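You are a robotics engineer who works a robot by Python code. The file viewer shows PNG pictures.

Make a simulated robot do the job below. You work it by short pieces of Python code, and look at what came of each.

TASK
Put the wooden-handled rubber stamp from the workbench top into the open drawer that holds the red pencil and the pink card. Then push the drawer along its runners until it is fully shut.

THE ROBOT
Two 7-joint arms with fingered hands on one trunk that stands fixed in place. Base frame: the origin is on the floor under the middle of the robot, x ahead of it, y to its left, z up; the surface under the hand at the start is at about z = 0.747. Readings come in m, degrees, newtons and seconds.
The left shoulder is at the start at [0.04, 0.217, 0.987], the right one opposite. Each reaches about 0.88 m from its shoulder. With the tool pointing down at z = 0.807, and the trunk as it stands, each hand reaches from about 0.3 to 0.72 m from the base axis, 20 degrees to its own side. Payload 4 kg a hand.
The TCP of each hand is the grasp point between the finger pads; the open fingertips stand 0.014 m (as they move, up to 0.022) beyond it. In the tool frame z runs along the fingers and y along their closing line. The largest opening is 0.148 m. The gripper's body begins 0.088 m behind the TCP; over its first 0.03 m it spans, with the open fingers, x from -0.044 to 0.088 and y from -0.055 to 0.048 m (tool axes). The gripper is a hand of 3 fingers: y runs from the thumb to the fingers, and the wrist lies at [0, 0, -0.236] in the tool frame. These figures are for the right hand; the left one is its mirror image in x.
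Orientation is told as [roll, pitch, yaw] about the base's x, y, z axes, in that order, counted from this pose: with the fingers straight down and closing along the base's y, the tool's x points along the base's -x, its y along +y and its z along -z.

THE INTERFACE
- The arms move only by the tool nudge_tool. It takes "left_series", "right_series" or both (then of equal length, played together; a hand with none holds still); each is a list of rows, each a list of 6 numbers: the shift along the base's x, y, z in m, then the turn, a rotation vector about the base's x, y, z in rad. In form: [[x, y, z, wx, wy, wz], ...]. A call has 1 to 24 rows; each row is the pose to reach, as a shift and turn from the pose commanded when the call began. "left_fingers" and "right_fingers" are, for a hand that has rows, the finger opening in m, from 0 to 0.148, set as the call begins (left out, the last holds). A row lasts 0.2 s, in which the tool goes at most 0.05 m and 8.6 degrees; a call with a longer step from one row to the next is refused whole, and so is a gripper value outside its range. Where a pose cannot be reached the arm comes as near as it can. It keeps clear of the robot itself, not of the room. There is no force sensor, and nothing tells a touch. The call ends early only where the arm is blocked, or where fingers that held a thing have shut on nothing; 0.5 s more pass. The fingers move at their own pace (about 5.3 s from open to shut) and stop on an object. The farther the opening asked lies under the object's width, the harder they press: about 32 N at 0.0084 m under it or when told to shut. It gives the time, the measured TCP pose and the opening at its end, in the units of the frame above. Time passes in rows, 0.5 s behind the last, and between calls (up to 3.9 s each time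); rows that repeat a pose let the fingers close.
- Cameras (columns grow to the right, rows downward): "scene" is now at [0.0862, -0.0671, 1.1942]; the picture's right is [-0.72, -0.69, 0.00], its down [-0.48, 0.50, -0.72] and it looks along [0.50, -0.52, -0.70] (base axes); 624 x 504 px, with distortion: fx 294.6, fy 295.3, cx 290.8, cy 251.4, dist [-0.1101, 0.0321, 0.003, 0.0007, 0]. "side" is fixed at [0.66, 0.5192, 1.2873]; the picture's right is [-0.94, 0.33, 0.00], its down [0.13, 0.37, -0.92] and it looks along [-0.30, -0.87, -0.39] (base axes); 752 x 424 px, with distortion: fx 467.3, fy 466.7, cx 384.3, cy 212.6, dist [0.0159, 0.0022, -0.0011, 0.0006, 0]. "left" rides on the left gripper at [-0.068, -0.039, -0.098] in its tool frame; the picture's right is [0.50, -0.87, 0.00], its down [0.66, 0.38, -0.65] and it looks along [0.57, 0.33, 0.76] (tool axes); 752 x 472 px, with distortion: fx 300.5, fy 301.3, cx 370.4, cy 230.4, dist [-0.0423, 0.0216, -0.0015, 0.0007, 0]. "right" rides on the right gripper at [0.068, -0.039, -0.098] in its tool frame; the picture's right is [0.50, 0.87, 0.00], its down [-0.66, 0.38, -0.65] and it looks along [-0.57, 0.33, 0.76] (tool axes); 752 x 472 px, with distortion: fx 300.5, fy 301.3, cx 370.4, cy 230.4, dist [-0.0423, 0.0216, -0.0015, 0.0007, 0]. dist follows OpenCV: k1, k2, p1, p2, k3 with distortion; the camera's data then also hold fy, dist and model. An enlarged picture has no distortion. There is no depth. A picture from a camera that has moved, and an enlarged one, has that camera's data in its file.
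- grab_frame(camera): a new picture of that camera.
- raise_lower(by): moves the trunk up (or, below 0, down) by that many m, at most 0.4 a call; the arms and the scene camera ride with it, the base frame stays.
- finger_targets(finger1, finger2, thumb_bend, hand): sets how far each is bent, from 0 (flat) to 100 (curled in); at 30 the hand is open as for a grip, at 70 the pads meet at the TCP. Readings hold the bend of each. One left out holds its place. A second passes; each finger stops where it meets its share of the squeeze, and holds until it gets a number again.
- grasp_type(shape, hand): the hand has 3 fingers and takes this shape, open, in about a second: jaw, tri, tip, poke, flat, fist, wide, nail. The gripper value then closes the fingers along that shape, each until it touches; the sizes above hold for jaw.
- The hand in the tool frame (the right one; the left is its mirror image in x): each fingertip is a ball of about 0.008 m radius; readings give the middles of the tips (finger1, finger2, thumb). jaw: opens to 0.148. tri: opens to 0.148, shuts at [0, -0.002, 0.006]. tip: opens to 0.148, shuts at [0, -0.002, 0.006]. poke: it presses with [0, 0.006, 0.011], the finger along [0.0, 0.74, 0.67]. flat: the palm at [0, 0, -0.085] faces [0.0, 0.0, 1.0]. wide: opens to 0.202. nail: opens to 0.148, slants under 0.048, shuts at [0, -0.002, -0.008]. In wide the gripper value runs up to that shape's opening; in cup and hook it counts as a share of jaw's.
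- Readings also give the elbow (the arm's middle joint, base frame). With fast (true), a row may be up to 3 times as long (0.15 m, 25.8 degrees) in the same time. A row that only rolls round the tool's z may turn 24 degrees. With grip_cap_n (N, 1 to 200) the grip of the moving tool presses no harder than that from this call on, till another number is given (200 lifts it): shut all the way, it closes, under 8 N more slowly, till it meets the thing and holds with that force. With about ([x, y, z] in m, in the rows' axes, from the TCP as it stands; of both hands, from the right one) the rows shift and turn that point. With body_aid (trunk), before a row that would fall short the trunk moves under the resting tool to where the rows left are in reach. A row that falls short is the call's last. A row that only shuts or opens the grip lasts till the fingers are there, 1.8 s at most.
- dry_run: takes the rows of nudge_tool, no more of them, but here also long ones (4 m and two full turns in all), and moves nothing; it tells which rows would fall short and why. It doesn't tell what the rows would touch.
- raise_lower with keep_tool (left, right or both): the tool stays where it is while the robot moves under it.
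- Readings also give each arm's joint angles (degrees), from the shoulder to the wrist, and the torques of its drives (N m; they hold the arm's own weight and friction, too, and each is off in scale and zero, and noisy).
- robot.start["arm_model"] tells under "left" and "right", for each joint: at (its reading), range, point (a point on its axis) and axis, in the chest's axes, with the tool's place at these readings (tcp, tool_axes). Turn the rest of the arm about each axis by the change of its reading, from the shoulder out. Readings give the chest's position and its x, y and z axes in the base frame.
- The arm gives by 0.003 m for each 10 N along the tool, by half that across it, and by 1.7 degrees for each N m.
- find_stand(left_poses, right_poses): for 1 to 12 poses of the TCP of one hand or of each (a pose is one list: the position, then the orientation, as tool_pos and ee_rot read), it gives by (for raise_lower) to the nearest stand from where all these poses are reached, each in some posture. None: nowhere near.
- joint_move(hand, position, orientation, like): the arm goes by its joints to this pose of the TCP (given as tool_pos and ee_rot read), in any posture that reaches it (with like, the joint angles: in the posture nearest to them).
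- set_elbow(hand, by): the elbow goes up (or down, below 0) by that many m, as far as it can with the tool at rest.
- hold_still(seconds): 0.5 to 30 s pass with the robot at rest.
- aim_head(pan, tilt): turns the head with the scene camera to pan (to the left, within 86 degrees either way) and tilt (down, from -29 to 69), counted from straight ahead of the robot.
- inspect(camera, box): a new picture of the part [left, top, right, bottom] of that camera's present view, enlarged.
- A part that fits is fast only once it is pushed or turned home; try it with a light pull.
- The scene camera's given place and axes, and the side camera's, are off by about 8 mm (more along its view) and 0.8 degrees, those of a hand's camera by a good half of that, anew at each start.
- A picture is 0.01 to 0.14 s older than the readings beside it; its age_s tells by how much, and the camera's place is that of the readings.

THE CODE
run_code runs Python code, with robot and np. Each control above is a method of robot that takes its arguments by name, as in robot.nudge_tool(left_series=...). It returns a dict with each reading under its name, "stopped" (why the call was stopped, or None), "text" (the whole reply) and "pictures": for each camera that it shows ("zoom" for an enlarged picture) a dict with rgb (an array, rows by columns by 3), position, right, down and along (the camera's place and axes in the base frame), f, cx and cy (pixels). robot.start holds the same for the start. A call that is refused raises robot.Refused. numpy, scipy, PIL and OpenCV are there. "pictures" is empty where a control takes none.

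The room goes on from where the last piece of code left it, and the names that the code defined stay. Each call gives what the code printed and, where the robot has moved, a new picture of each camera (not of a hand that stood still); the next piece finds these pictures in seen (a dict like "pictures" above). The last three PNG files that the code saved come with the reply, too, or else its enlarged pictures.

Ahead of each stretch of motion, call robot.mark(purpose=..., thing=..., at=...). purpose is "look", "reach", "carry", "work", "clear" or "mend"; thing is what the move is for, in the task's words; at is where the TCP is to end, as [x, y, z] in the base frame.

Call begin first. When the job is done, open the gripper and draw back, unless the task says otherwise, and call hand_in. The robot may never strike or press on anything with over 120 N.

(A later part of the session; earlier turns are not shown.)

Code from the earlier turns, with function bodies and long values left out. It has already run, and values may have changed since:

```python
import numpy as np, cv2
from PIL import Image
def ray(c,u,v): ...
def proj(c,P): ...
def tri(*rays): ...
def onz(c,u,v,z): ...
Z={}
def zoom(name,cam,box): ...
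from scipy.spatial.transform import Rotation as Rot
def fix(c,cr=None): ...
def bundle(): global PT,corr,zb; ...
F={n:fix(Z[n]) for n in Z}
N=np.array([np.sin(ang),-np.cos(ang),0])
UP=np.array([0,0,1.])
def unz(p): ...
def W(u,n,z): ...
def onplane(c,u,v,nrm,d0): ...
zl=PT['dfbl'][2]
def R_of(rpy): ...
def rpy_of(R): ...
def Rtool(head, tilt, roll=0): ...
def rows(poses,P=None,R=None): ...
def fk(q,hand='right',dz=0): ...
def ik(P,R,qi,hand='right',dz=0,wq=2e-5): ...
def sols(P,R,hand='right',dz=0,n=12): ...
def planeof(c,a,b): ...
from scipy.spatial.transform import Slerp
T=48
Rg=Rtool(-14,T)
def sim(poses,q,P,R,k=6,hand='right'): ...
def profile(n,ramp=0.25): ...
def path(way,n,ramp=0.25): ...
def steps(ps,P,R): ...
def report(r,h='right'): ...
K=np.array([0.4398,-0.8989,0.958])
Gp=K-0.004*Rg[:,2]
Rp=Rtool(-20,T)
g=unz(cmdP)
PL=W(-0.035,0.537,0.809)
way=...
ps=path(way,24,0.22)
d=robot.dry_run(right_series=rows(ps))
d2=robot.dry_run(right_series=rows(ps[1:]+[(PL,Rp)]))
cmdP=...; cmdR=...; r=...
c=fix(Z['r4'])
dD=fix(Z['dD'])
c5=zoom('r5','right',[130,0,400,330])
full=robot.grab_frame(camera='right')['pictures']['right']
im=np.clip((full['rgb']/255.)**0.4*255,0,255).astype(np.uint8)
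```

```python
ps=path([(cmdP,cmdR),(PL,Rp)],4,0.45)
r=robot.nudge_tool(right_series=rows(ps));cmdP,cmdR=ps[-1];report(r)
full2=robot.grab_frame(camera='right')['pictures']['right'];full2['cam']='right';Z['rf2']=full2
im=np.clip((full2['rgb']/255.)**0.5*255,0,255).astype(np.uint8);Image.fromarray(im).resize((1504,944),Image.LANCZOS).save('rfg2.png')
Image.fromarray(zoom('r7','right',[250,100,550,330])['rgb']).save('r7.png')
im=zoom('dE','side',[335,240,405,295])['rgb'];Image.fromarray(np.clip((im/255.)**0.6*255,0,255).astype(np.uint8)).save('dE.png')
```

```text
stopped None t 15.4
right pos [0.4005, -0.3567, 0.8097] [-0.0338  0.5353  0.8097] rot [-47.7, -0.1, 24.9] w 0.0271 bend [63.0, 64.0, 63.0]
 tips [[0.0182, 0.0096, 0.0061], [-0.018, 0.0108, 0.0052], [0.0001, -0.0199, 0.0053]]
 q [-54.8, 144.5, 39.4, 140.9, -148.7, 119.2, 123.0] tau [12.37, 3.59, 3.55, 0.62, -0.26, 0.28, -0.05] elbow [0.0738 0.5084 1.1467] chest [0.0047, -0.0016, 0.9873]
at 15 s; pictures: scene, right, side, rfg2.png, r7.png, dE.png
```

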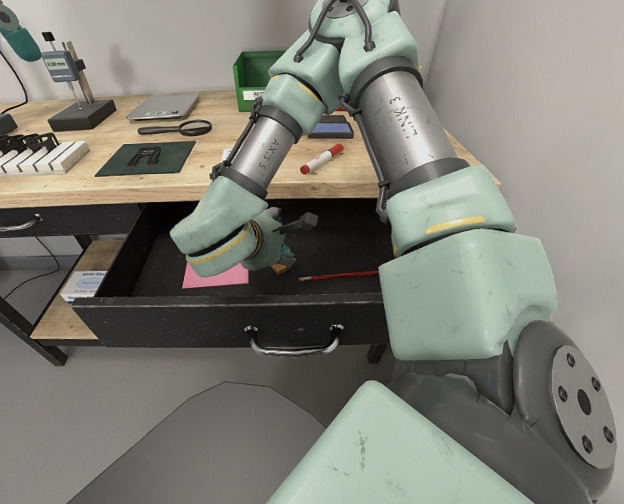

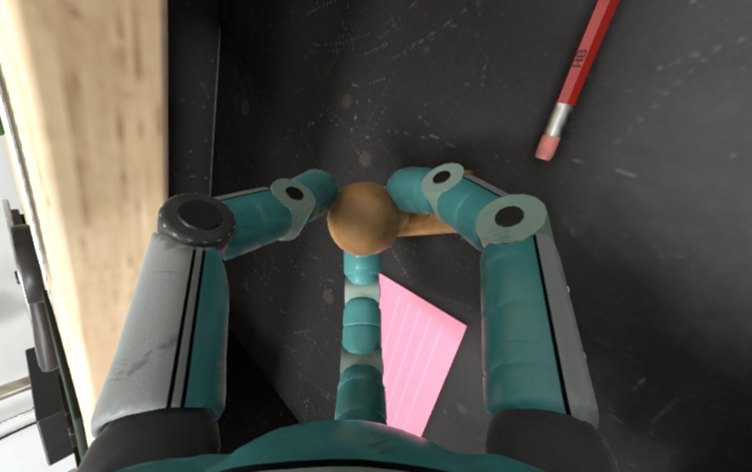

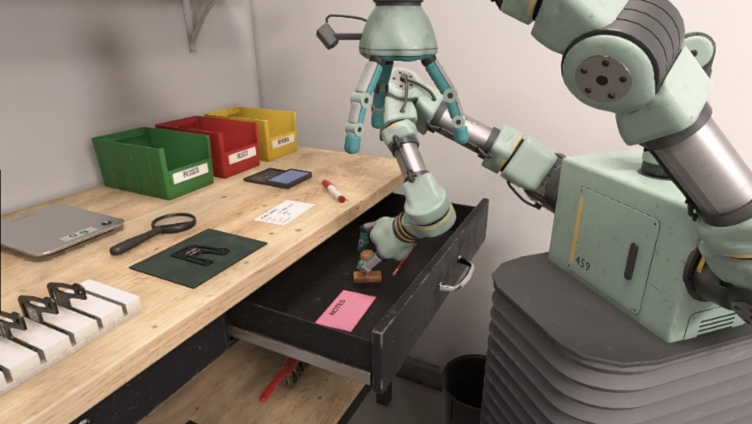

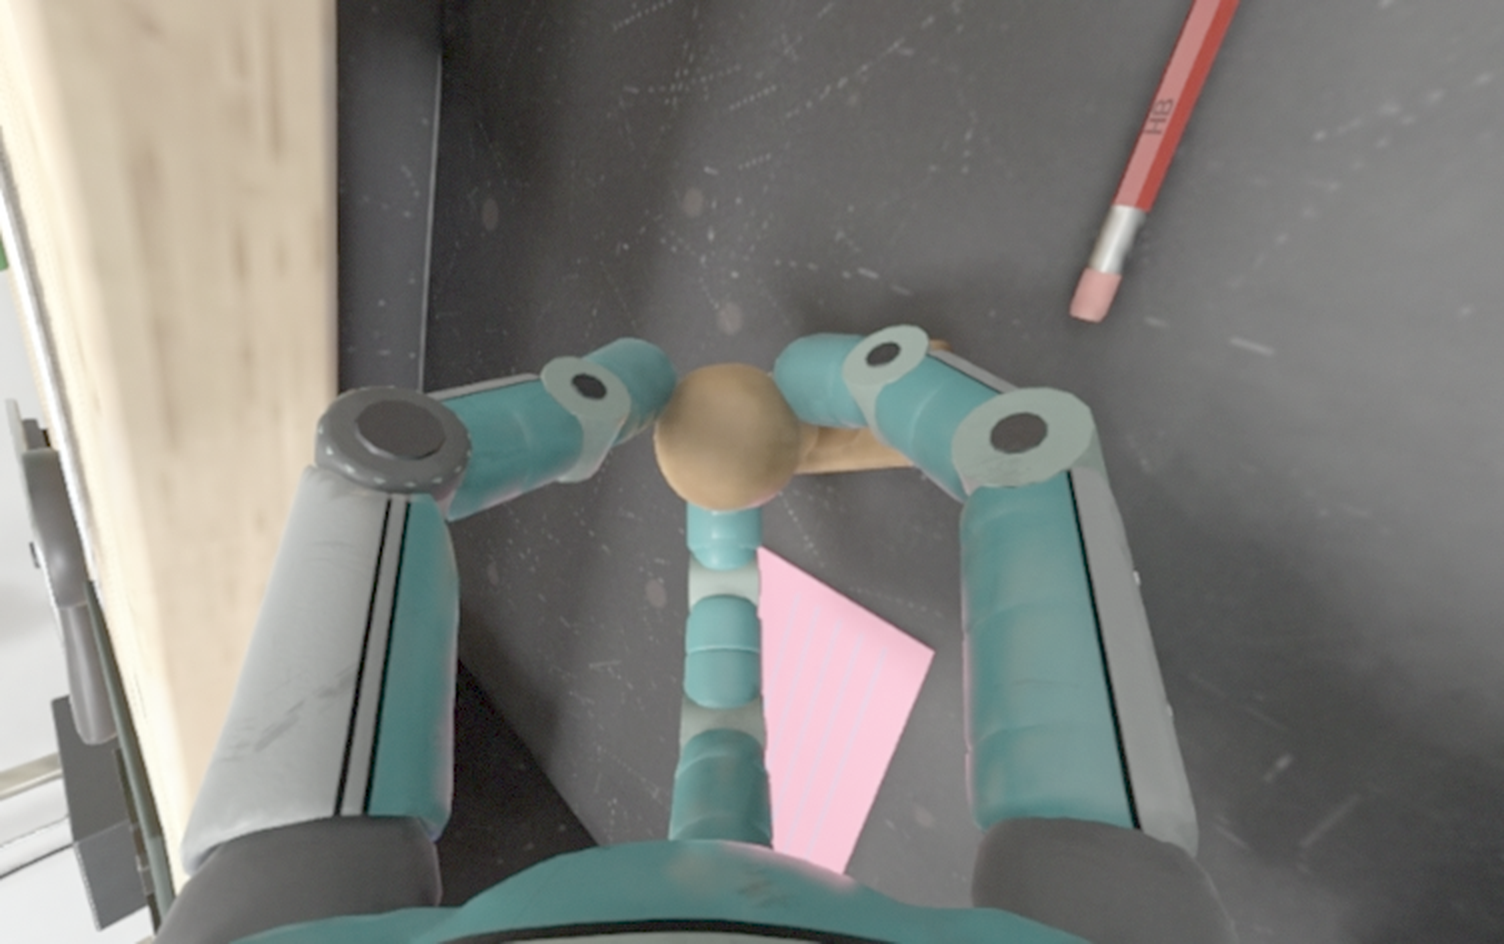

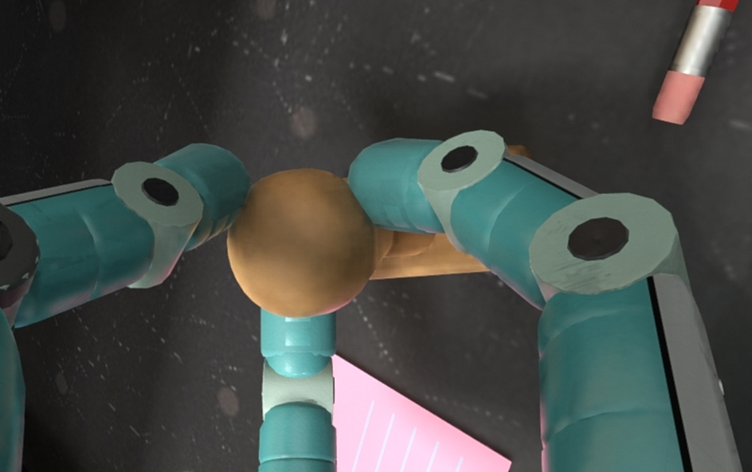

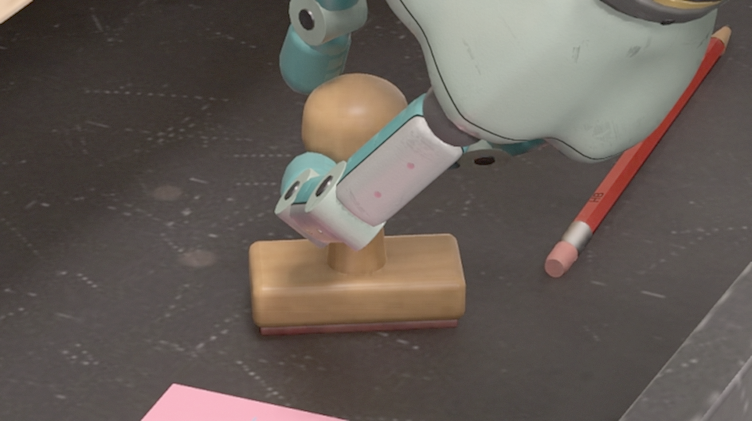

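```python
f1,f2=fix(Z['rf']),fix(Z['rf2']);dE=fix(Z['dE'])
print('strip now on floor plane',unz(onz(f2,216,100,.747)),unz(onz(f2,212,180,.747)),'or rail',unz(onplane(f2,216,100,N,.675)))
print('strip end',unz(tri(ray(f1,244,36),ray(f2,220,28))[0]))
print('free up to',unz(onplane(f2,169,100,N,.675)))
print('card corner',tri(ray(f2,467,326),ray(fix(Z['dD']),362,340),ray(F['s3'],517,279)))
print('eraser',tri(ray(fix(Z['r7']),668,118),ray(dE,557,268),ray(F['s4'],78,283)))
print('stamp bottom edge on z=.747',unz(onz(dE,262,335,.747)),unz(onz(dE,457,326,.747)))
# where the same edge should be from the grasp
for uv in [(304,296),(439,289)]:
    p=onz(F['B'],*uv,0.898);q=PL+Rp@Rg.T@(p-Gp);print(unz(q),proj(dE,q))
im=zoom('sF','scene',[255,235,325,292])['rgb'];Image.fromarray(np.clip((im/255.)**0.6*255,0,255).astype(np.uint8)).save('sF.png')
```

```text
strip now on floor plane [-0.04    0.8226  0.747 ] [-0.1323  0.82    0.747 ] or rail [-0.0163  0.675   0.8128]
strip end [0.0275 0.8173 0.75  ]
free up to [-0.0204  0.675   0.8394]
card corner (array([ 0.4061, -0.286 ,  0.7467]), [0.0012, 0.0007, 0.0006])
eraser (array([ 0.3401, -0.3593,  0.7472]), [0.0016, 0.0013, 0.0012])
stamp bottom edge on z=.747 [-0.0607  0.5544  0.747 ] [-0.031   0.5058  0.747 ]
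[-0.0618  0.5581  0.7463] [[248.9782 335.7776]]
[-0.0311  0.5079  0.7463] [[450.4089 326.4687]]
at 15 s; pictures: sF.png
```

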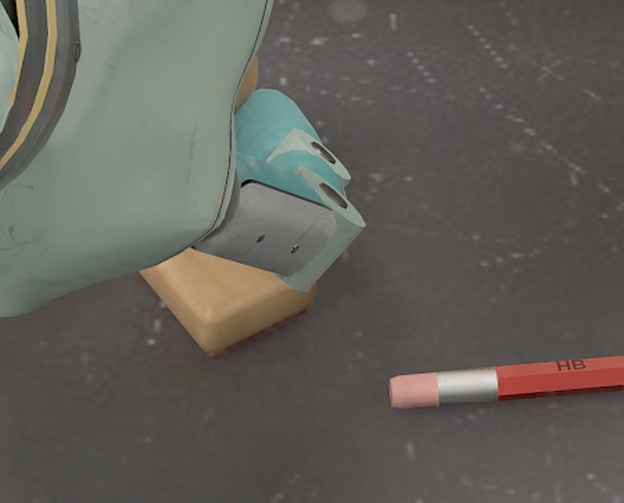

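```python
sF=fix(Z['sF']);r7=fix(Z['r7'])
print('stamp corner',tri(ray(sF,213,357),ray(dE,457,326)))
print('eraser',tri(ray(sF,392,392),ray(dE,557,266)))
print('stain',tri(ray(sF,348,8),ray(dE,166,192)),tri(ray(sF,348,8),ray(r7,302,122)),tri(ray(dE,166,192),ray(r7,302,122)))
print('stain2',tri(ray(dE,199,258),ray(r7,228,401)))
```

```text
stamp corner (array([ 0.3771, -0.3394,  0.7457]), [0.0002, 0.0002])
eraser (array([ 0.3394, -0.3574,  0.7489]), [0.0002, 0.0002])
stain (array([ 0.4374, -0.4479,  0.7446]), [0.0002, 0.0002]) (array([ 0.3679, -0.3712,  0.8361]), [0.0019, 0.0019]) (array([ 0.4403, -0.4089,  0.7583]), [0.009, 0.009])
stain2 (array([ 0.4589, -0.3271,  0.7931]), [0.0029, 0.0029])
at 15 s; pictures: none, as the robot has not moved
```

```python
park=W(0.09,0.595,1.0)
way=[(cmdP,cmdR),(W(-.037,.531,.865),Rp),(W(-.015,.54,.945),Rp),(park,Rp)]
ps=path(way,11,0.3);print(steps(ps,cmdP,cmdR));print(np.array([unz(p) for p,_ in ps]))
d=robot.dry_run(right_series=rows(ps));print(d['text'])
if d['text'].startswith('every'):
    robot.mark(purpose='clear',thing='wooden-handled rubber stamp',at=[float(x) for x in park])
    r=robot.nudge_tool(right_series=[[0]*6],right_fingers=0.062);report(r)
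    if r['right_width']>0.055:
        r=robot.nudge_tool(right_series=rows(ps));cmdP,cmdR=ps[-1];report(r)
        zoom('dG','side',[310,200,450,320])
```

```text
(np.float64(0.03332152212066396), np.float64(2.1469911167247316e-15))
[[-0.0357  0.5356  0.8164]
 [-0.0367  0.5327  0.8369]
 [-0.037   0.531   0.8654]
 [-0.0327  0.5327  0.8984]
 [-0.0227  0.5368  0.9298]
 [-0.0102  0.5422  0.9517]
 [ 0.0081  0.5512  0.9696]
 [ 0.0327  0.5642  0.9847]
 [ 0.0602  0.5789  0.9948]
 [ 0.0818  0.5906  0.9991]
 [ 0.09    0.595   1.    ]]
every row is in reach
right fingertips at the last pose, as now bent (base frame): [[0.335, -0.491, 0.99], [0.369, -0.475, 0.991], [0.361, -0.501, 1.013]]
stopped None t 16.7
right pos [0.4011, -0.3559, 0.8103] [-0.0348  0.5351  0.8103] rot [-47.7, -0.1, 24.9] w 0.0614 bend [53.0, 53.0, 53.0]
 tips [[0.0327, 0.0186, 0.0059], [-0.0338, 0.0195, 0.0064], [-0.0002, -0.0384, 0.006]]
 q [-54.9, 144.5, 39.3, 140.9, -148.8, 119.1, 123.1] tau [12.59, 2.97, 3.83, 0.52, -0.15, 0.25, -0.09] elbow [0.0713 0.5098 1.1438] chest [0.0047, -0.0015, 0.9873]
stopped None t 19.4
right pos [0.3532, -0.4842, 1.0022] [0.0895 0.5926 1.0022] rot [-47.6, -0.1, 24.9] w 0.0615 bend [53.0, 53.0, 53.0]
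 tips [[0.0342, 0.0192, 0.0054], [-0.0338, 0.02, 0.0061], [-0.0002, -0.0384, 0.006]]
 q [-1.4, 124.1, 21.3, 134.9, -138.6, 122.2, 72.2] tau [6.67, 10.03, 4.19, -2.79, -0.58, -0.26, -0.1] elbow [0.3079 0.4159 1.199 ] chest [0.0041, -0.0023, 0.9872]
at 19 s; pictures: scene, right, side, 074_zoom.png
```

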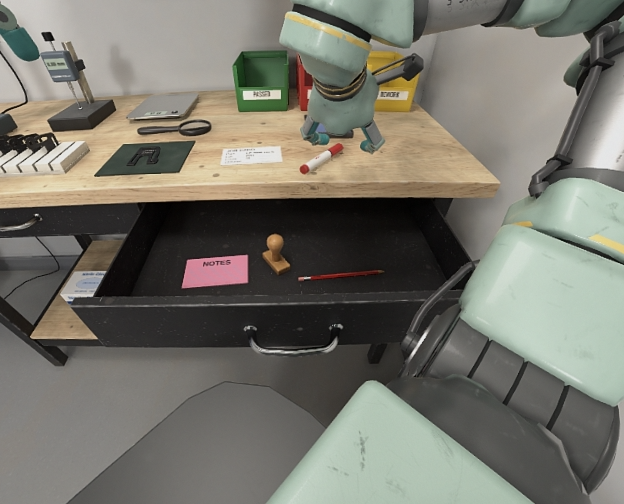

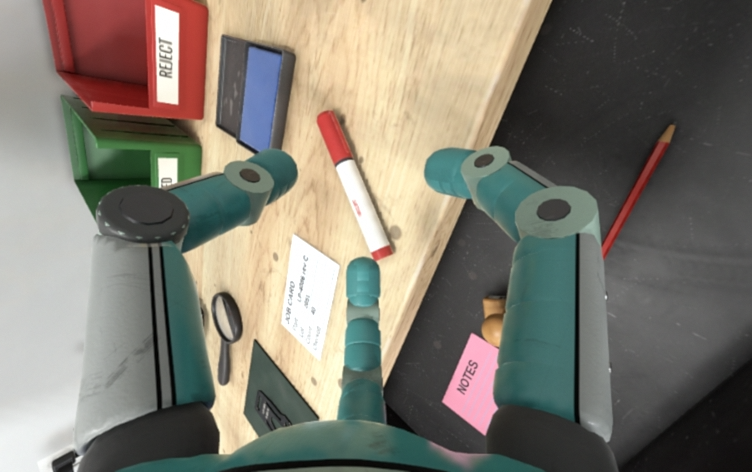

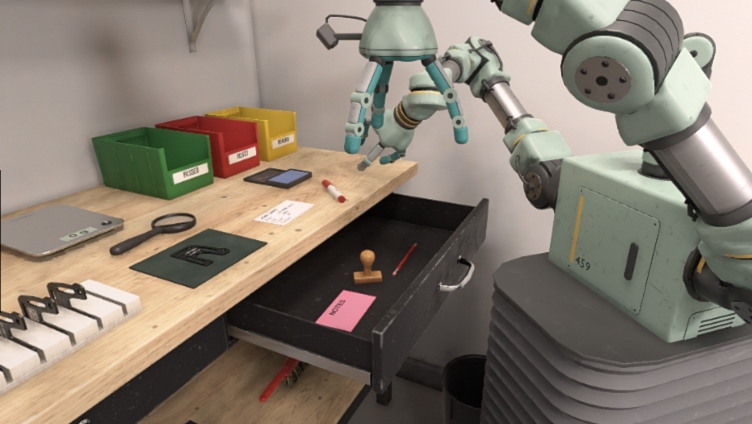

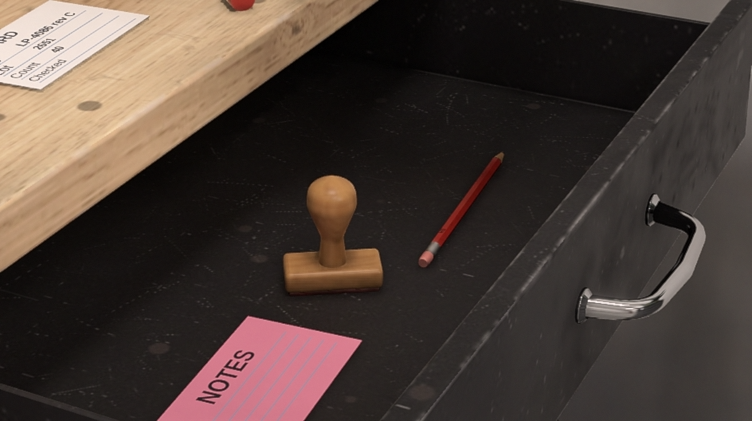

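```python
LP=np.array(robot.start['left_tool_pos']);LR=R_of(robot.start['left_ee_rot']);print(LP,r['left_tool_pos'],r['left_ee_rot'])
# left camera body outline from the side zoom
d9=fix(Z['d9']);cdir=LR@np.array([-.068,-.039,0]);cdir/=np.linalg.norm(cdir);pn=np.cross(cdir,UP)
for uv in [(168,75),(190,53),(205,121),(197,38),(222,103)]:
    print('cam body',LR.T@(onplane(d9,*uv,pn,pn@LP)-LP))
for uv in [(160,191)]:print('distal',Rp.T@(onplane(r7,*uv,Rp[:,0],Rp[:,0]@PL+.008)-PL))
print('middle',Rp.T@(onplane(f2,198,214,Rp[:,0],Rp[:,0]@PL+.008)-PL))
def hand_spheres():
    s=[]
    for nm,a in (('f1',30),('f2',150),('th',270)):
        e=np.array([np.cos(np.radians(a)),np.sin(np.radians(a)),0])
        for k,(rr_,z,rad) in enumerate([(.008,.006,.008),(.022,-.007,.009),(.038,-.028,.011),(.035,-.085,.012),(.035,-.1,.02)]):
            s.append((nm+str(k),e*rr_+UP*z,rad))
    s+= [('cam',np.array([-.074,-.043,-.106]),.022),('cable',np.array([-.072,-.041,-.128]),.008),('wrist',np.array([0,0,-.236]),.07)]
    return s
HS=hand_spheres()
def lead(R):return max(((R@c)@N+rad,nm) for nm,c,rad in HS)
def bench_clear(P,R):
    o=[]
    for nm,c,rad in HS:
        q=unz(P+R@c);dn=max(0,.603-q[1]);dz=max(0,.857-q[2],q[2]-.9);o.append((round(float(np.hypot(dn,dz)-rad),3),nm))
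    return min(o)
ql0=np.array(r['left_joint angles'])
for (u,o0,o1) in [(-.18,(-30,55,0),(-15,80,0)),(-.18,(-30,55,-15),(-20,75,-30)),(-.18,(-25,60,-30),(-25,70,-30)),(-.16,(-30,55,-30),(-25,75,-30)),(-.18,(-30,65,-40),(-30,65,-40))]:
    Ra,Rb=Rtool(*o0),Rtool(*o1);Rm_=Slerp([0,1],Rot.from_matrix([Ra,Rb]))(.5).as_matrix()
    Pe=W(u,.657-lead(Rb)[0],.775)
    pl=[(W(u-.03,.31,.92),Slerp([0,1],Rot.from_matrix([LR,Ra]))(.7).as_matrix()),(W(u,.32,.785),Ra),(W(u,.48,.78),Rm_),(Pe,Rb)]
    print((u,o0,o1),lead(Ra),lead(Rb),bench_clear(Pe,Rb),robot.dry_run(left_series=rows(pl,LP,LR))['text'].split('\n')[0])
    sim(pl,ql0,LP,LR,hand='left')
```

```text
[ 0.4509 -0.0432  1.1574] [0.4506, -0.0432, 1.1573] [0.2, 0.1, 0.0]
cam body [-0.0902 -0.0515 -0.1193]
cam body [-0.0798 -0.0456 -0.1295]
cam body [-0.0744 -0.0425 -0.0978]
cam body [-0.0764 -0.0436 -0.1363]
cam body [-0.0664 -0.0379 -0.1064]
distal [ 0.008  -0.033  -0.0107]
middle [ 0.008  -0.0549 -0.037 ]
(-0.18, (-30, 55, 0), (-15, 80, 0)) (np.float64(0.01623029299863457), 'th0') (np.float64(0.015049357531357353), 'th0') (0.019, 'cam') every row is in reach
   [-0.21  0.31  0.92] [  99.   24.  -74.  127. -112.   78.    5.] err 0.0000 elbow [0.38 0.34 1.05] wrist [0.34 0.07 1.1 ]
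   [-0.18   0.32   0.785] [  69.   27.  -83.  137. -154.   66.   21.] err 0.0000 elbow [0.36 0.36 0.87] wrist [0.3  0.09 0.92]
   [-0.18  0.48  0.78] [  62.   11.  -78.  109. -162.   50.   22.] err 0.0000 elbow [0.36 0.26 0.82] wrist [ 0.38 -0.01  0.87]
   [-0.18   0.642  0.775] [  57.  -10.  -72.   67. -163.   22.   22.] err 0.0000 elbow [0.34 0.12 0.8 ] wrist [ 0.46 -0.13  0.82]
(-0.18, (-30, 55, -15), (-20, 75, -30)) (np.float64(0.017436897026558755), 'th1') (np.float64(0.01649913151079281), 'th0') (0.028, 'th3') every row is in reach
   [-0.21  0.31  0.92] [  98.   25.  -74.  126. -110.   77.   14.] err 0.0000 elbow [0.38 0.34 1.04] wrist [0.34 0.07 1.1 ]
   [-0.18   0.32   0.785] [  68.   27.  -82.  137. -154.   67.   35.] err 0.0000 elbow [0.36 0.35 0.87] wrist [0.3  0.09 0.92]
   [-0.18  0.48  0.78] [  62.   11.  -76.  107. -153.   50.   36.] err 0.0000 elbow [0.36 0.26 0.82] wrist [ 0.4  -0.01  0.88]
   [-0.18    0.6405  0.775 ] [  61.  -10.  -72.   65. -139.   25.   31.] err 0.0000 elbow [0.36 0.13 0.82] wrist [ 0.48 -0.12  0.84]
(-0.18, (-25, 60, -30), (-25, 70, -30)) (np.float64(0.017539328719176756), 'th0') (np.float64(0.016947950878360162), 'th0') (0.017, 'th4') every row is in reach
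   [-0.21  0.31  0.92] [  96.   26.  -73.  129. -114.   75.   30.] err 0.0000 elbow [0.38 0.35 1.03] wrist [0.34 0.08 1.09]
   [-0.18   0.32   0.785] [  51.   24.  -67.  140. -164.   78.   39.] err 0.0014 elbow [0.32 0.34 0.78] wrist [0.29 0.09 0.9 ]
   [-0.18  0.48  0.78] [  54.    8.  -66.  108. -154.   60.   30.] err 0.0000 elbow [0.34 0.24 0.78] wrist [ 0.39 -0.01  0.88]
   [-0.18    0.6401  0.775 ] [  60.  -12.  -63.   61. -126.   37.    4.] err 0.0000 elbow [0.35 0.11 0.82] wrist [ 0.5  -0.12  0.86]
(-0.16, (-30, 55, -30), (-25, 75, -30)) (np.float64(0.018998165840378705), 'th1') (np.float64(0.016568176299540292), 'th0') (0.025, 'th4') every row is in reach
   [-0.19  0.31  0.92] [  98.   22.  -74.  126. -110.   77.   27.] err 0.0000 elbow [0.38 0.33 1.04] wrist [0.33 0.06 1.1 ]
   [-0.16   0.32   0.785] [  68.   23.  -82.  138. -158.   70.   53.] err 0.0000 elbow [0.36 0.33 0.86] wrist [0.29 0.07 0.92]
   [-0.16  0.48  0.78] [  64.   10.  -79.  107. -153.   49.   46.] err 0.0000 elbow [0.37 0.25 0.83] wrist [ 0.39 -0.02  0.88]
   [-0.16    0.6404  0.775 ] [  69.  -10.  -85.   62. -121.   14.   31.] err 0.0000 elbow [0.37 0.13 0.86] wrist [ 0.49 -0.13  0.84]
(-0.18, (-30, 65, -40), (-30, 65, -40)) (np.float64(0.01752343063879206), 'th0') (np.float64(0.01752343063879206), 'th0') (0.006, 'th4') every row is in reach
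   [-0.21  0.31  0.92] [  93.   29.  -72.  128. -109.   69.   30.] err 0.0000 elbow [0.37 0.37 1.01] wrist [0.35 0.1  1.08]
   [-0.18   0.32   0.785] [  56.   30.  -75.  138. -158.   59.   55.] err 0.0000 elbow [0.32 0.37 0.81] wrist [0.3  0.11 0.88]
   [-0.18  0.48  0.78] [  63.   12.  -76.  105. -142.   46.   46.] err 0.0000 elbow [0.37 0.26 0.83] wrist [ 0.41 -0.01  0.88]
   [-0.18    0.6395  0.775 ] [  69.  -12.  -73.   55. -106.   37.    6.] err 0.0000 elbow [0.37 0.11 0.87] wrist [ 0.52 -0.12  0.87]
at 19 s; pictures: scene, side
```

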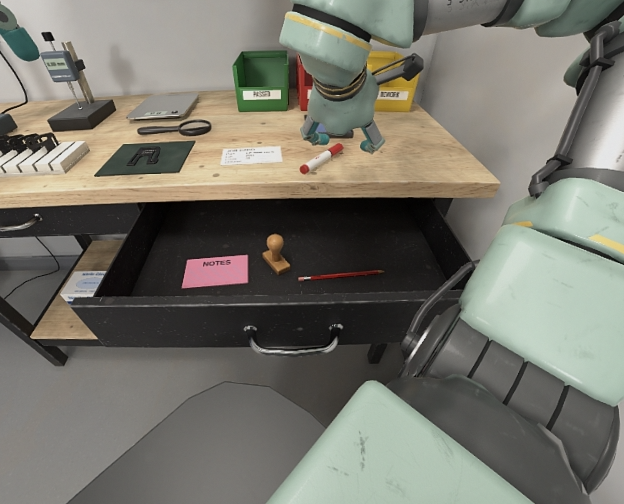

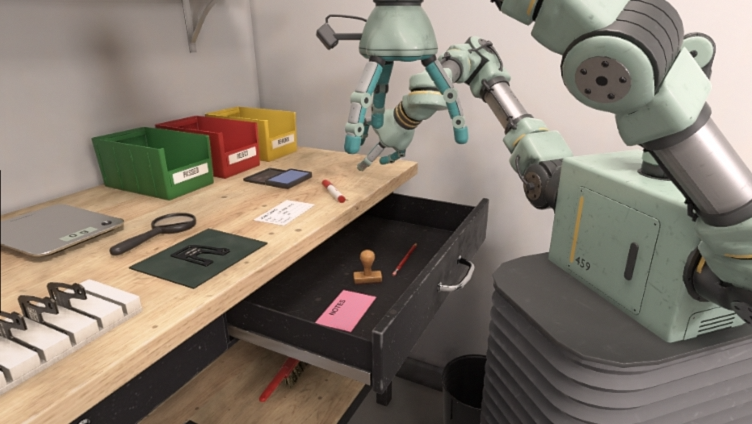

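```python
uP=-.175
Ra,Rb=Rtool(-30,55,-15),Rtool(-18,78,-25)
sl=Slerp([0,1],Rot.from_matrix([LR,Ra]))
Pa=W(uP,.322,.787)
way=[(LP,LR),(W(-.21,.312,.91),sl(.7).as_matrix()),(W(-.185,.311,.82),sl(.93).as_matrix()),(Pa,Ra)]
ps=path(way,22,0.3);print(steps(ps,LP,LR))
d=robot.dry_run(left_series=rows(ps+[(W(uP,.48,.782),Slerp([0,1],Rot.from_matrix([Ra,Rb]))(.5).as_matrix()),(W(uP,.65,.778),Rb)],LP,LR));print(d['text'])
if d['text'].startswith('every'):
    robot.mark(purpose='reach',thing='drawer',at=[float(x) for x in Pa])
    r=robot.nudge_tool(left_series=rows(ps,LP,LR),left_fingers=0.0);LP,LR=ps[-1];report(r,'left');print(LP,rpy_of(LR))
    zoom('dH','side',[330,190,560,400])
```

```text
(np.float64(0.022952202870178642), np.float64(3.8110862417997673))
every row is in reach
left fingertips at the last pose, as now bent (base frame): [[0.618, -0.309, 0.712], [0.509, -0.378, 0.771], [0.621, -0.341, 0.85]]
stopped None t 25.3
left pos [0.3477, -0.1035, 0.7875] [-0.1743  0.3181  0.7875] rot [-54.2, 12.4, 23.2] w 0.0001 bend [70.0, 70.0, 70.0]
 tips [[-0.0078, 0.0031, 0.0069], [0.0066, 0.0023, 0.0072], [0.0, -0.0073, 0.0064]]
 q [72.2, 26.6, -85.4, 138.5, -155.5, 64.7, 40.6] tau [13.62, 1.21, 5.43, 0.56, -0.84, -0.25, -0.13] elbow [-0.5083  0.0061  0.8878] chest [0.0041, -0.0019, 0.9861]
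[ 0.3509 -0.1058  0.787 ] [-54.0613  12.2403  23.4374]
at 25 s; pictures: scene, left, side, 084_zoom.png
```

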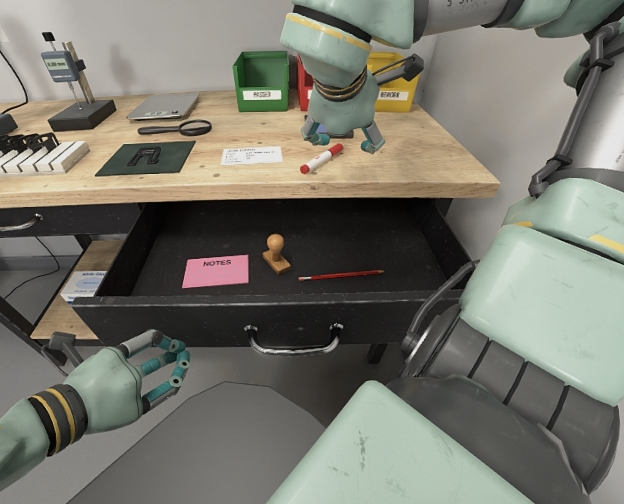

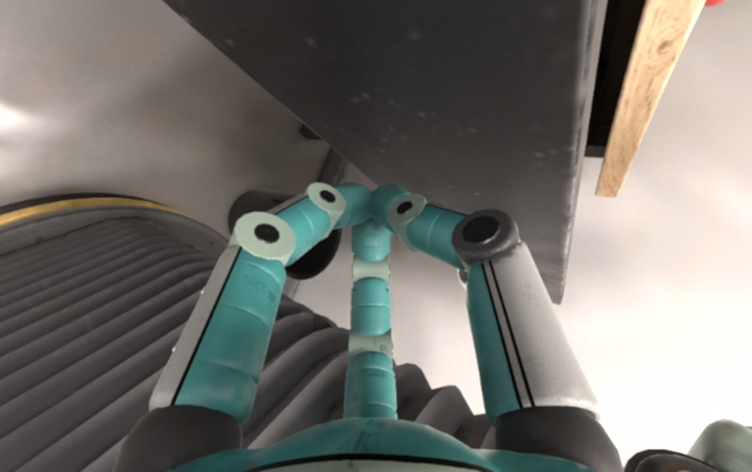

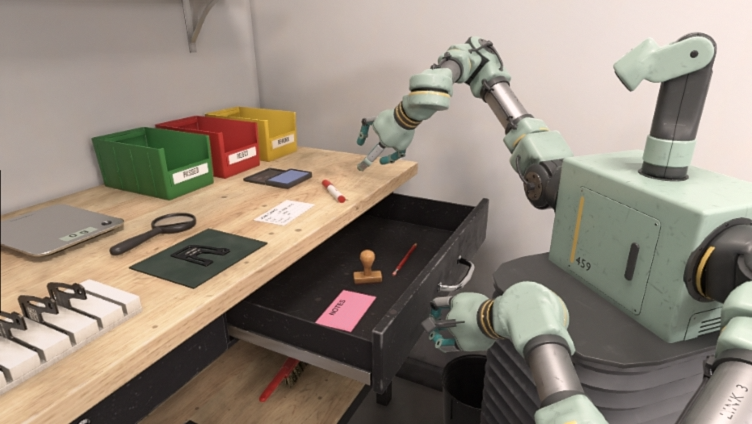

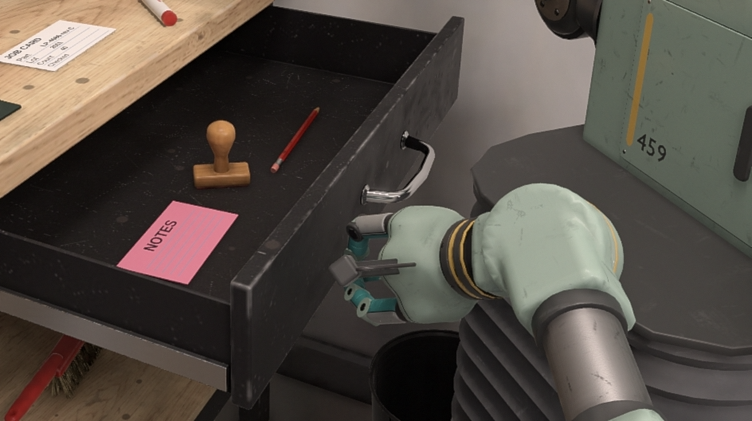

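```python
Pe=W(uP,.643,.778)
ps=path([(LP,LR),(Pe,Rb)],24,0.3);print(steps(ps,LP,LR),min(bench_clear(*p) for p in ps))
d=robot.dry_run(left_series=rows(ps,LP,LR));print(d['text'])
if d['text'].startswith('every'):
    robot.mark(purpose='work',thing='drawer',at=[float(x) for x in Pe])
    r=robot.nudge_tool(left_series=rows(ps,LP,LR));LP,LR=ps[-1];report(r,'left');print(LP,rpy_of(LR))
    for nm,cam,box in (('dI','side',[140,260,320,400]),('sI','scene',[70,165,230,290]),('sJ','scene',[350,160,510,290])):
        im=zoom(nm,cam,box)['rgb'];Image.fromarray(np.clip((im/255.)**0.6*255,0,255).astype(np.uint8)).save(nm+'.png')
```

```text
(np.float64(0.017110922189860527), np.float64(1.5678125044159694)) (0.027, 'th2')
every row is in reach
left fingertips at the last pose, as now bent (base frame): [[0.582, -0.335, 0.772], [0.572, -0.342, 0.777], [0.582, -0.338, 0.785]]
stopped None t 30.8
left pos [0.5748, -0.3314, 0.779] [-0.1755  0.6399  0.779 ] rot [-76.6, 24.3, 32.4] w 0.0001 bend [71.0, 71.0, 71.0]
 tips [[-0.0045, 0.0039, 0.0061], [0.0048, 0.0035, 0.0066], [-0.0001, -0.0056, 0.0036]]
 q [60.8, -9.0, -74.5, 67.8, -153.2, 22.5, 42.6] tau [16.08, -2.84, 5.77, 1.9, -0.58, -0.41, -0.13] elbow [-0.3464  0.1547  0.8202] chest [0.004, -0.0024, 0.9861]
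[ 0.5767 -0.3339  0.778 ] [-76.801   24.4175  32.2376]
at 31 s; pictures: scene, left, side, dI.png, sI.png, sJ.png
```

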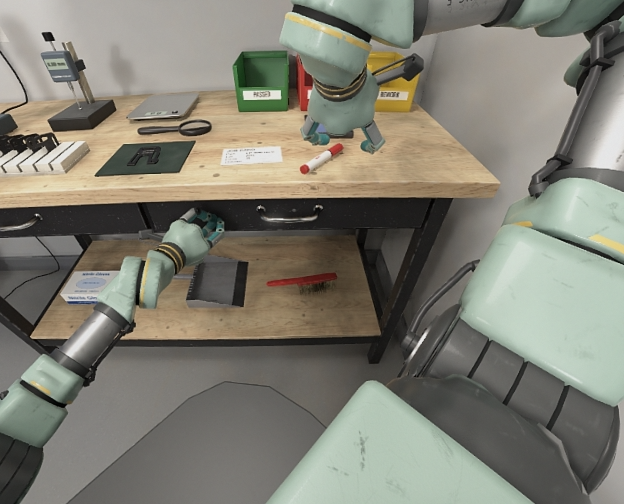

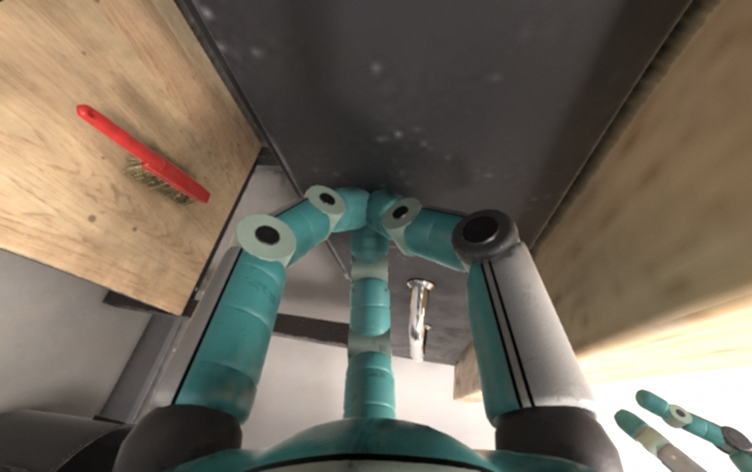

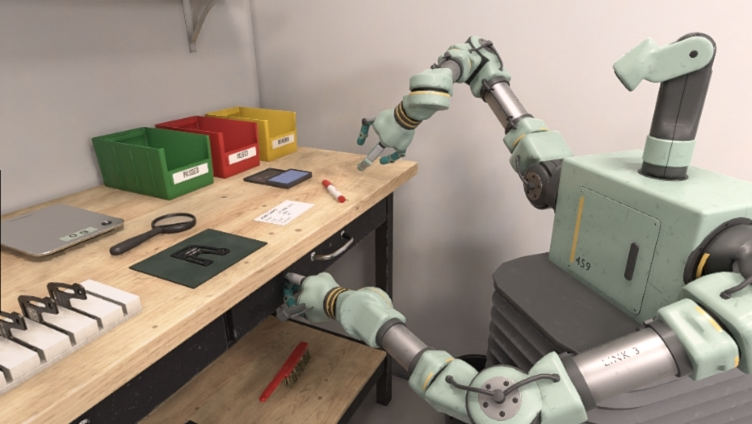

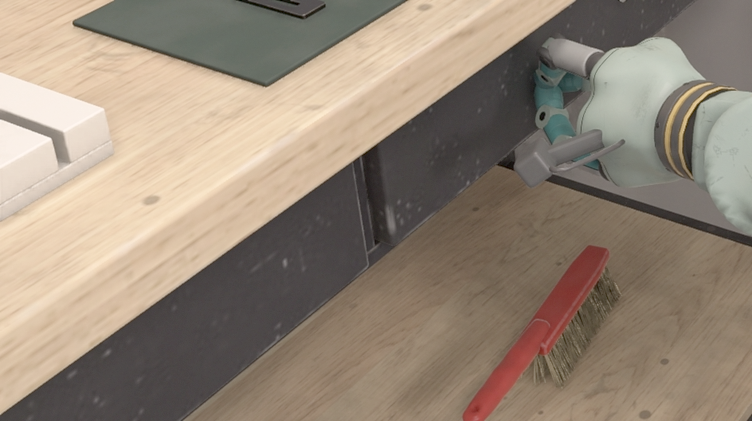

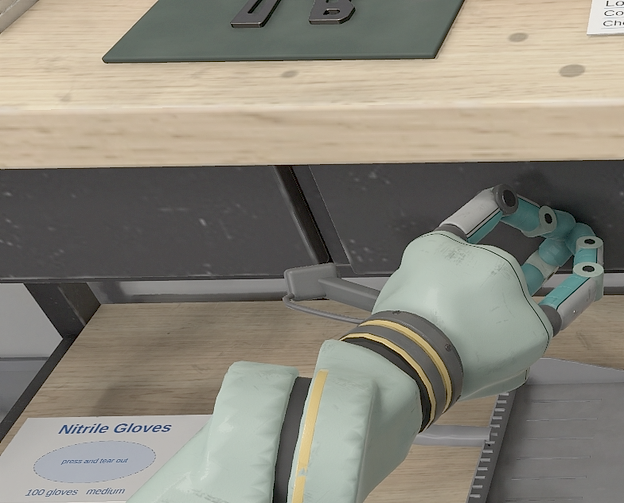

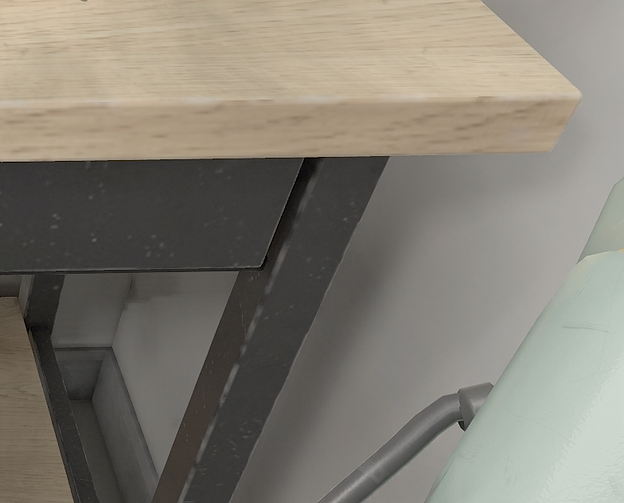

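```python
for nm,cam,box in (('dK','side',[185,305,285,365]),('sK','scene',[105,190,195,250]),('sL','scene',[245,185,335,245])):
    im=zoom(nm,cam,box)['rgb'];Image.fromarray(np.clip((im/255.)**0.6*255,0,255).astype(np.uint8)).save(nm+'.png')
sI=fix(Z['sI']);dI=fix(Z['dI'])
print([unz(onz(sI,*uv,zl)) for uv in [(50,281),(270,277),(357,274)]])
print([unz(onz(dI,*uv,zl)) for uv in [(200,408),(368,266),(393,246),(500,160)]])
```

```text
[array([-0.5205,  0.6524,  0.7384]), array([-0.3777,  0.6534,  0.7384]), array([-0.3214,  0.6552,  0.7384])]
[array([-0.4726,  0.6533,  0.7384]), array([-0.346 ,  0.657 ,  0.7384]), array([-0.3248,  0.6569,  0.7384]), array([-0.2229,  0.6566,  0.7384])]
at 31 s; pictures: dK.png, sK.png, sL.png
```

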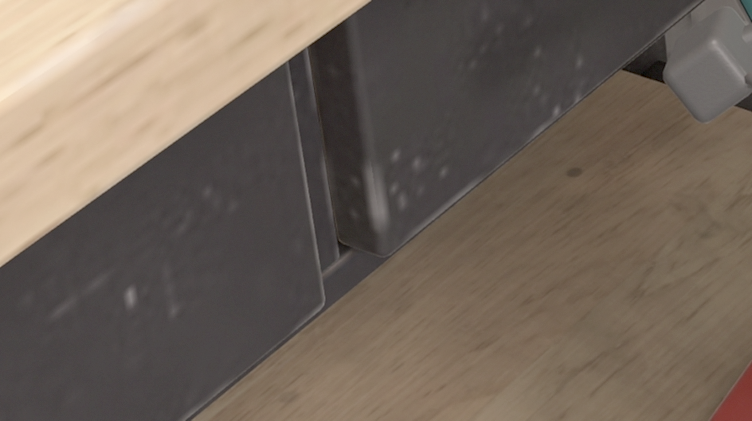

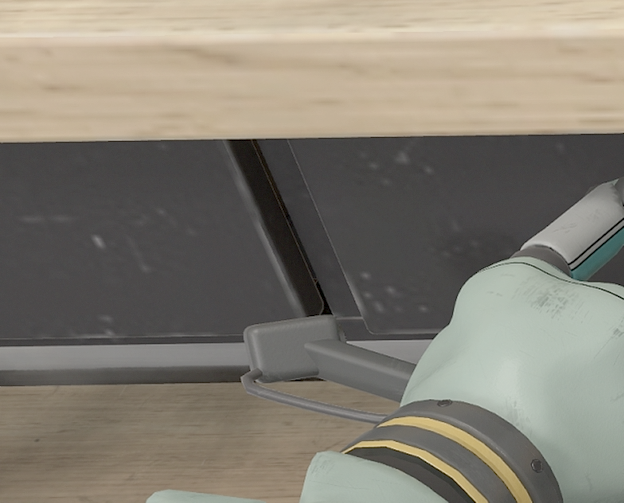

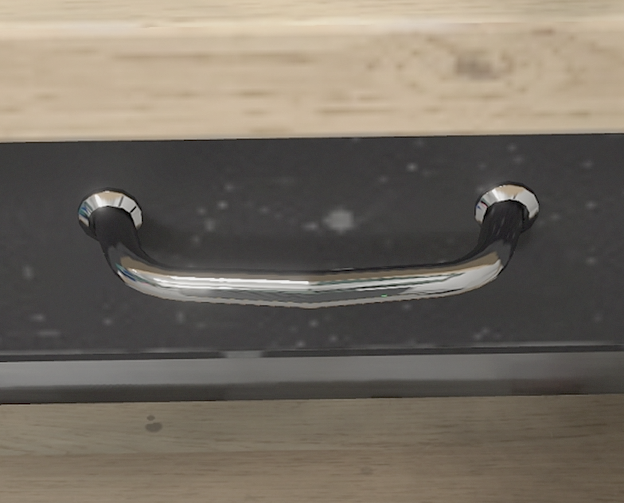

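```python
Pb=W(uP-.015,.48,.80);Rc=Rtool(-22,70,-22)
ps=path([(LP,LR),(Pb,Rc)],9,0.3);print(steps(ps,LP,LR))
d=robot.dry_run(left_series=rows(ps,LP,LR));print(d['text'])
if d['text'].startswith('every'):
    robot.mark(purpose='clear',thing='drawer',at=[float(x) for x in Pb])
    r=robot.nudge_tool(left_series=rows(ps,LP,LR),left_fingers=0.148);LP,LR=ps[-1];report(r,'left')
    for nm,cam,box in (('dK2','side',[185,305,285,365]),('sL2','scene',[245,185,335,245])):
        im=zoom(nm,cam,box)['rgb'];Image.fromarray(np.clip((im/255.)**0.6*255,0,255).astype(np.uint8)).save(nm+'.png')
```

```text
(np.float64(0.023467819947231825), np.float64(1.389128496466366))
every row is in reach
left fingertips at the last pose, as now bent (base frame): [[0.476, -0.208, 0.794], [0.467, -0.213, 0.797], [0.475, -0.21, 0.804]]
stopped None t 33.1
left pos [0.4721, -0.2059, 0.8009] [-0.1907  0.4784  0.8009] rot [-68.7, 20.8, 30.8] w 0.1478 bend [30.0, 30.0, 30.0]
 tips [[-0.0716, 0.0409, 0.0062], [0.0713, 0.041, 0.0071], [-0.0005, -0.0816, 0.0061]]
 q [61.2, 13.0, -75.8, 111.2, -162.4, 49.8, 44.6] tau [14.41, 0.13, 5.99, 1.61, -0.49, -0.26, -0.12] elbow [-0.4485  0.061   0.8207] chest [0.0043, -0.0023, 0.9864]
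at 33 s; pictures: scene, left, side, dK2.png, sL2.png
```

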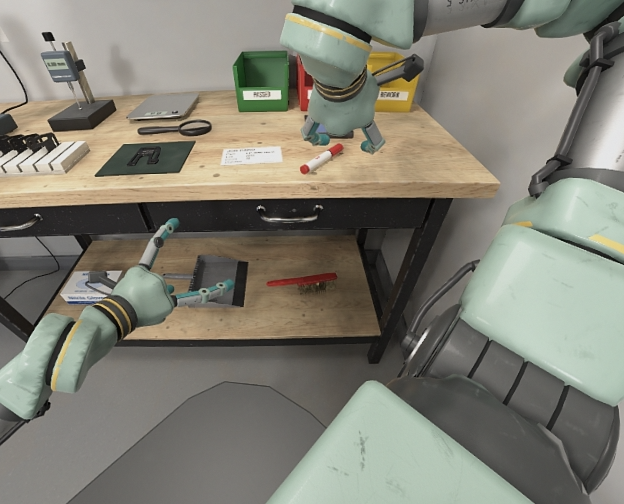

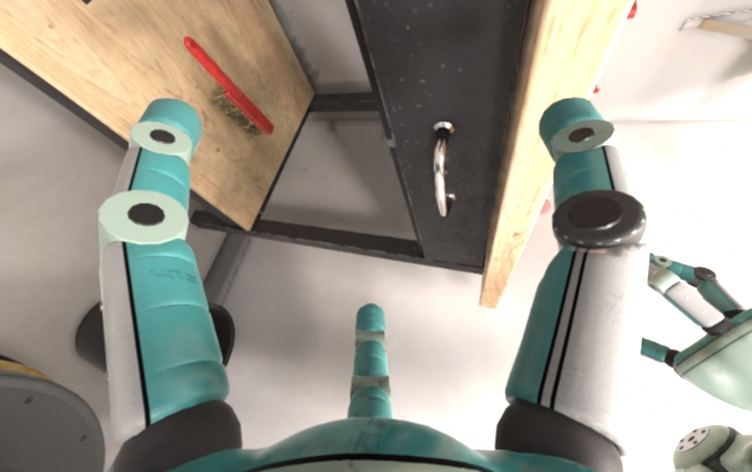

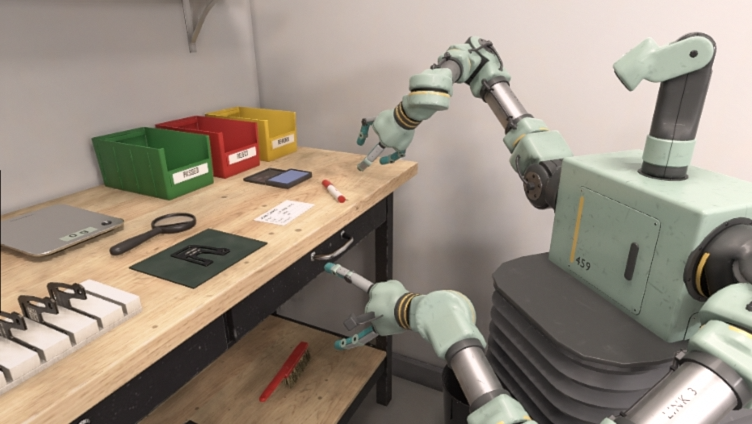

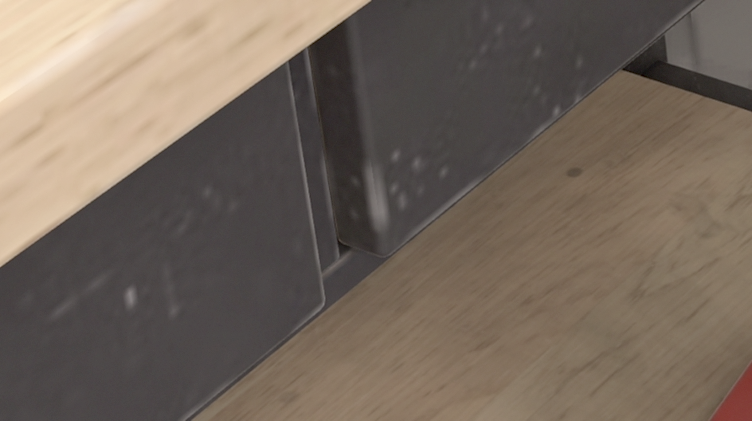

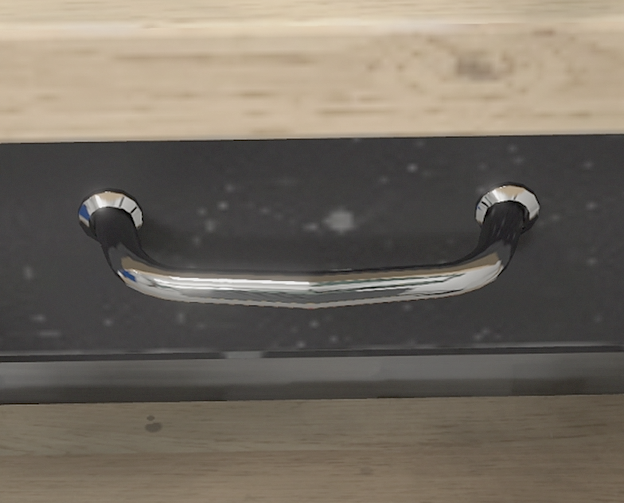

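Request:
hand_in()

```text
Handed in.
```

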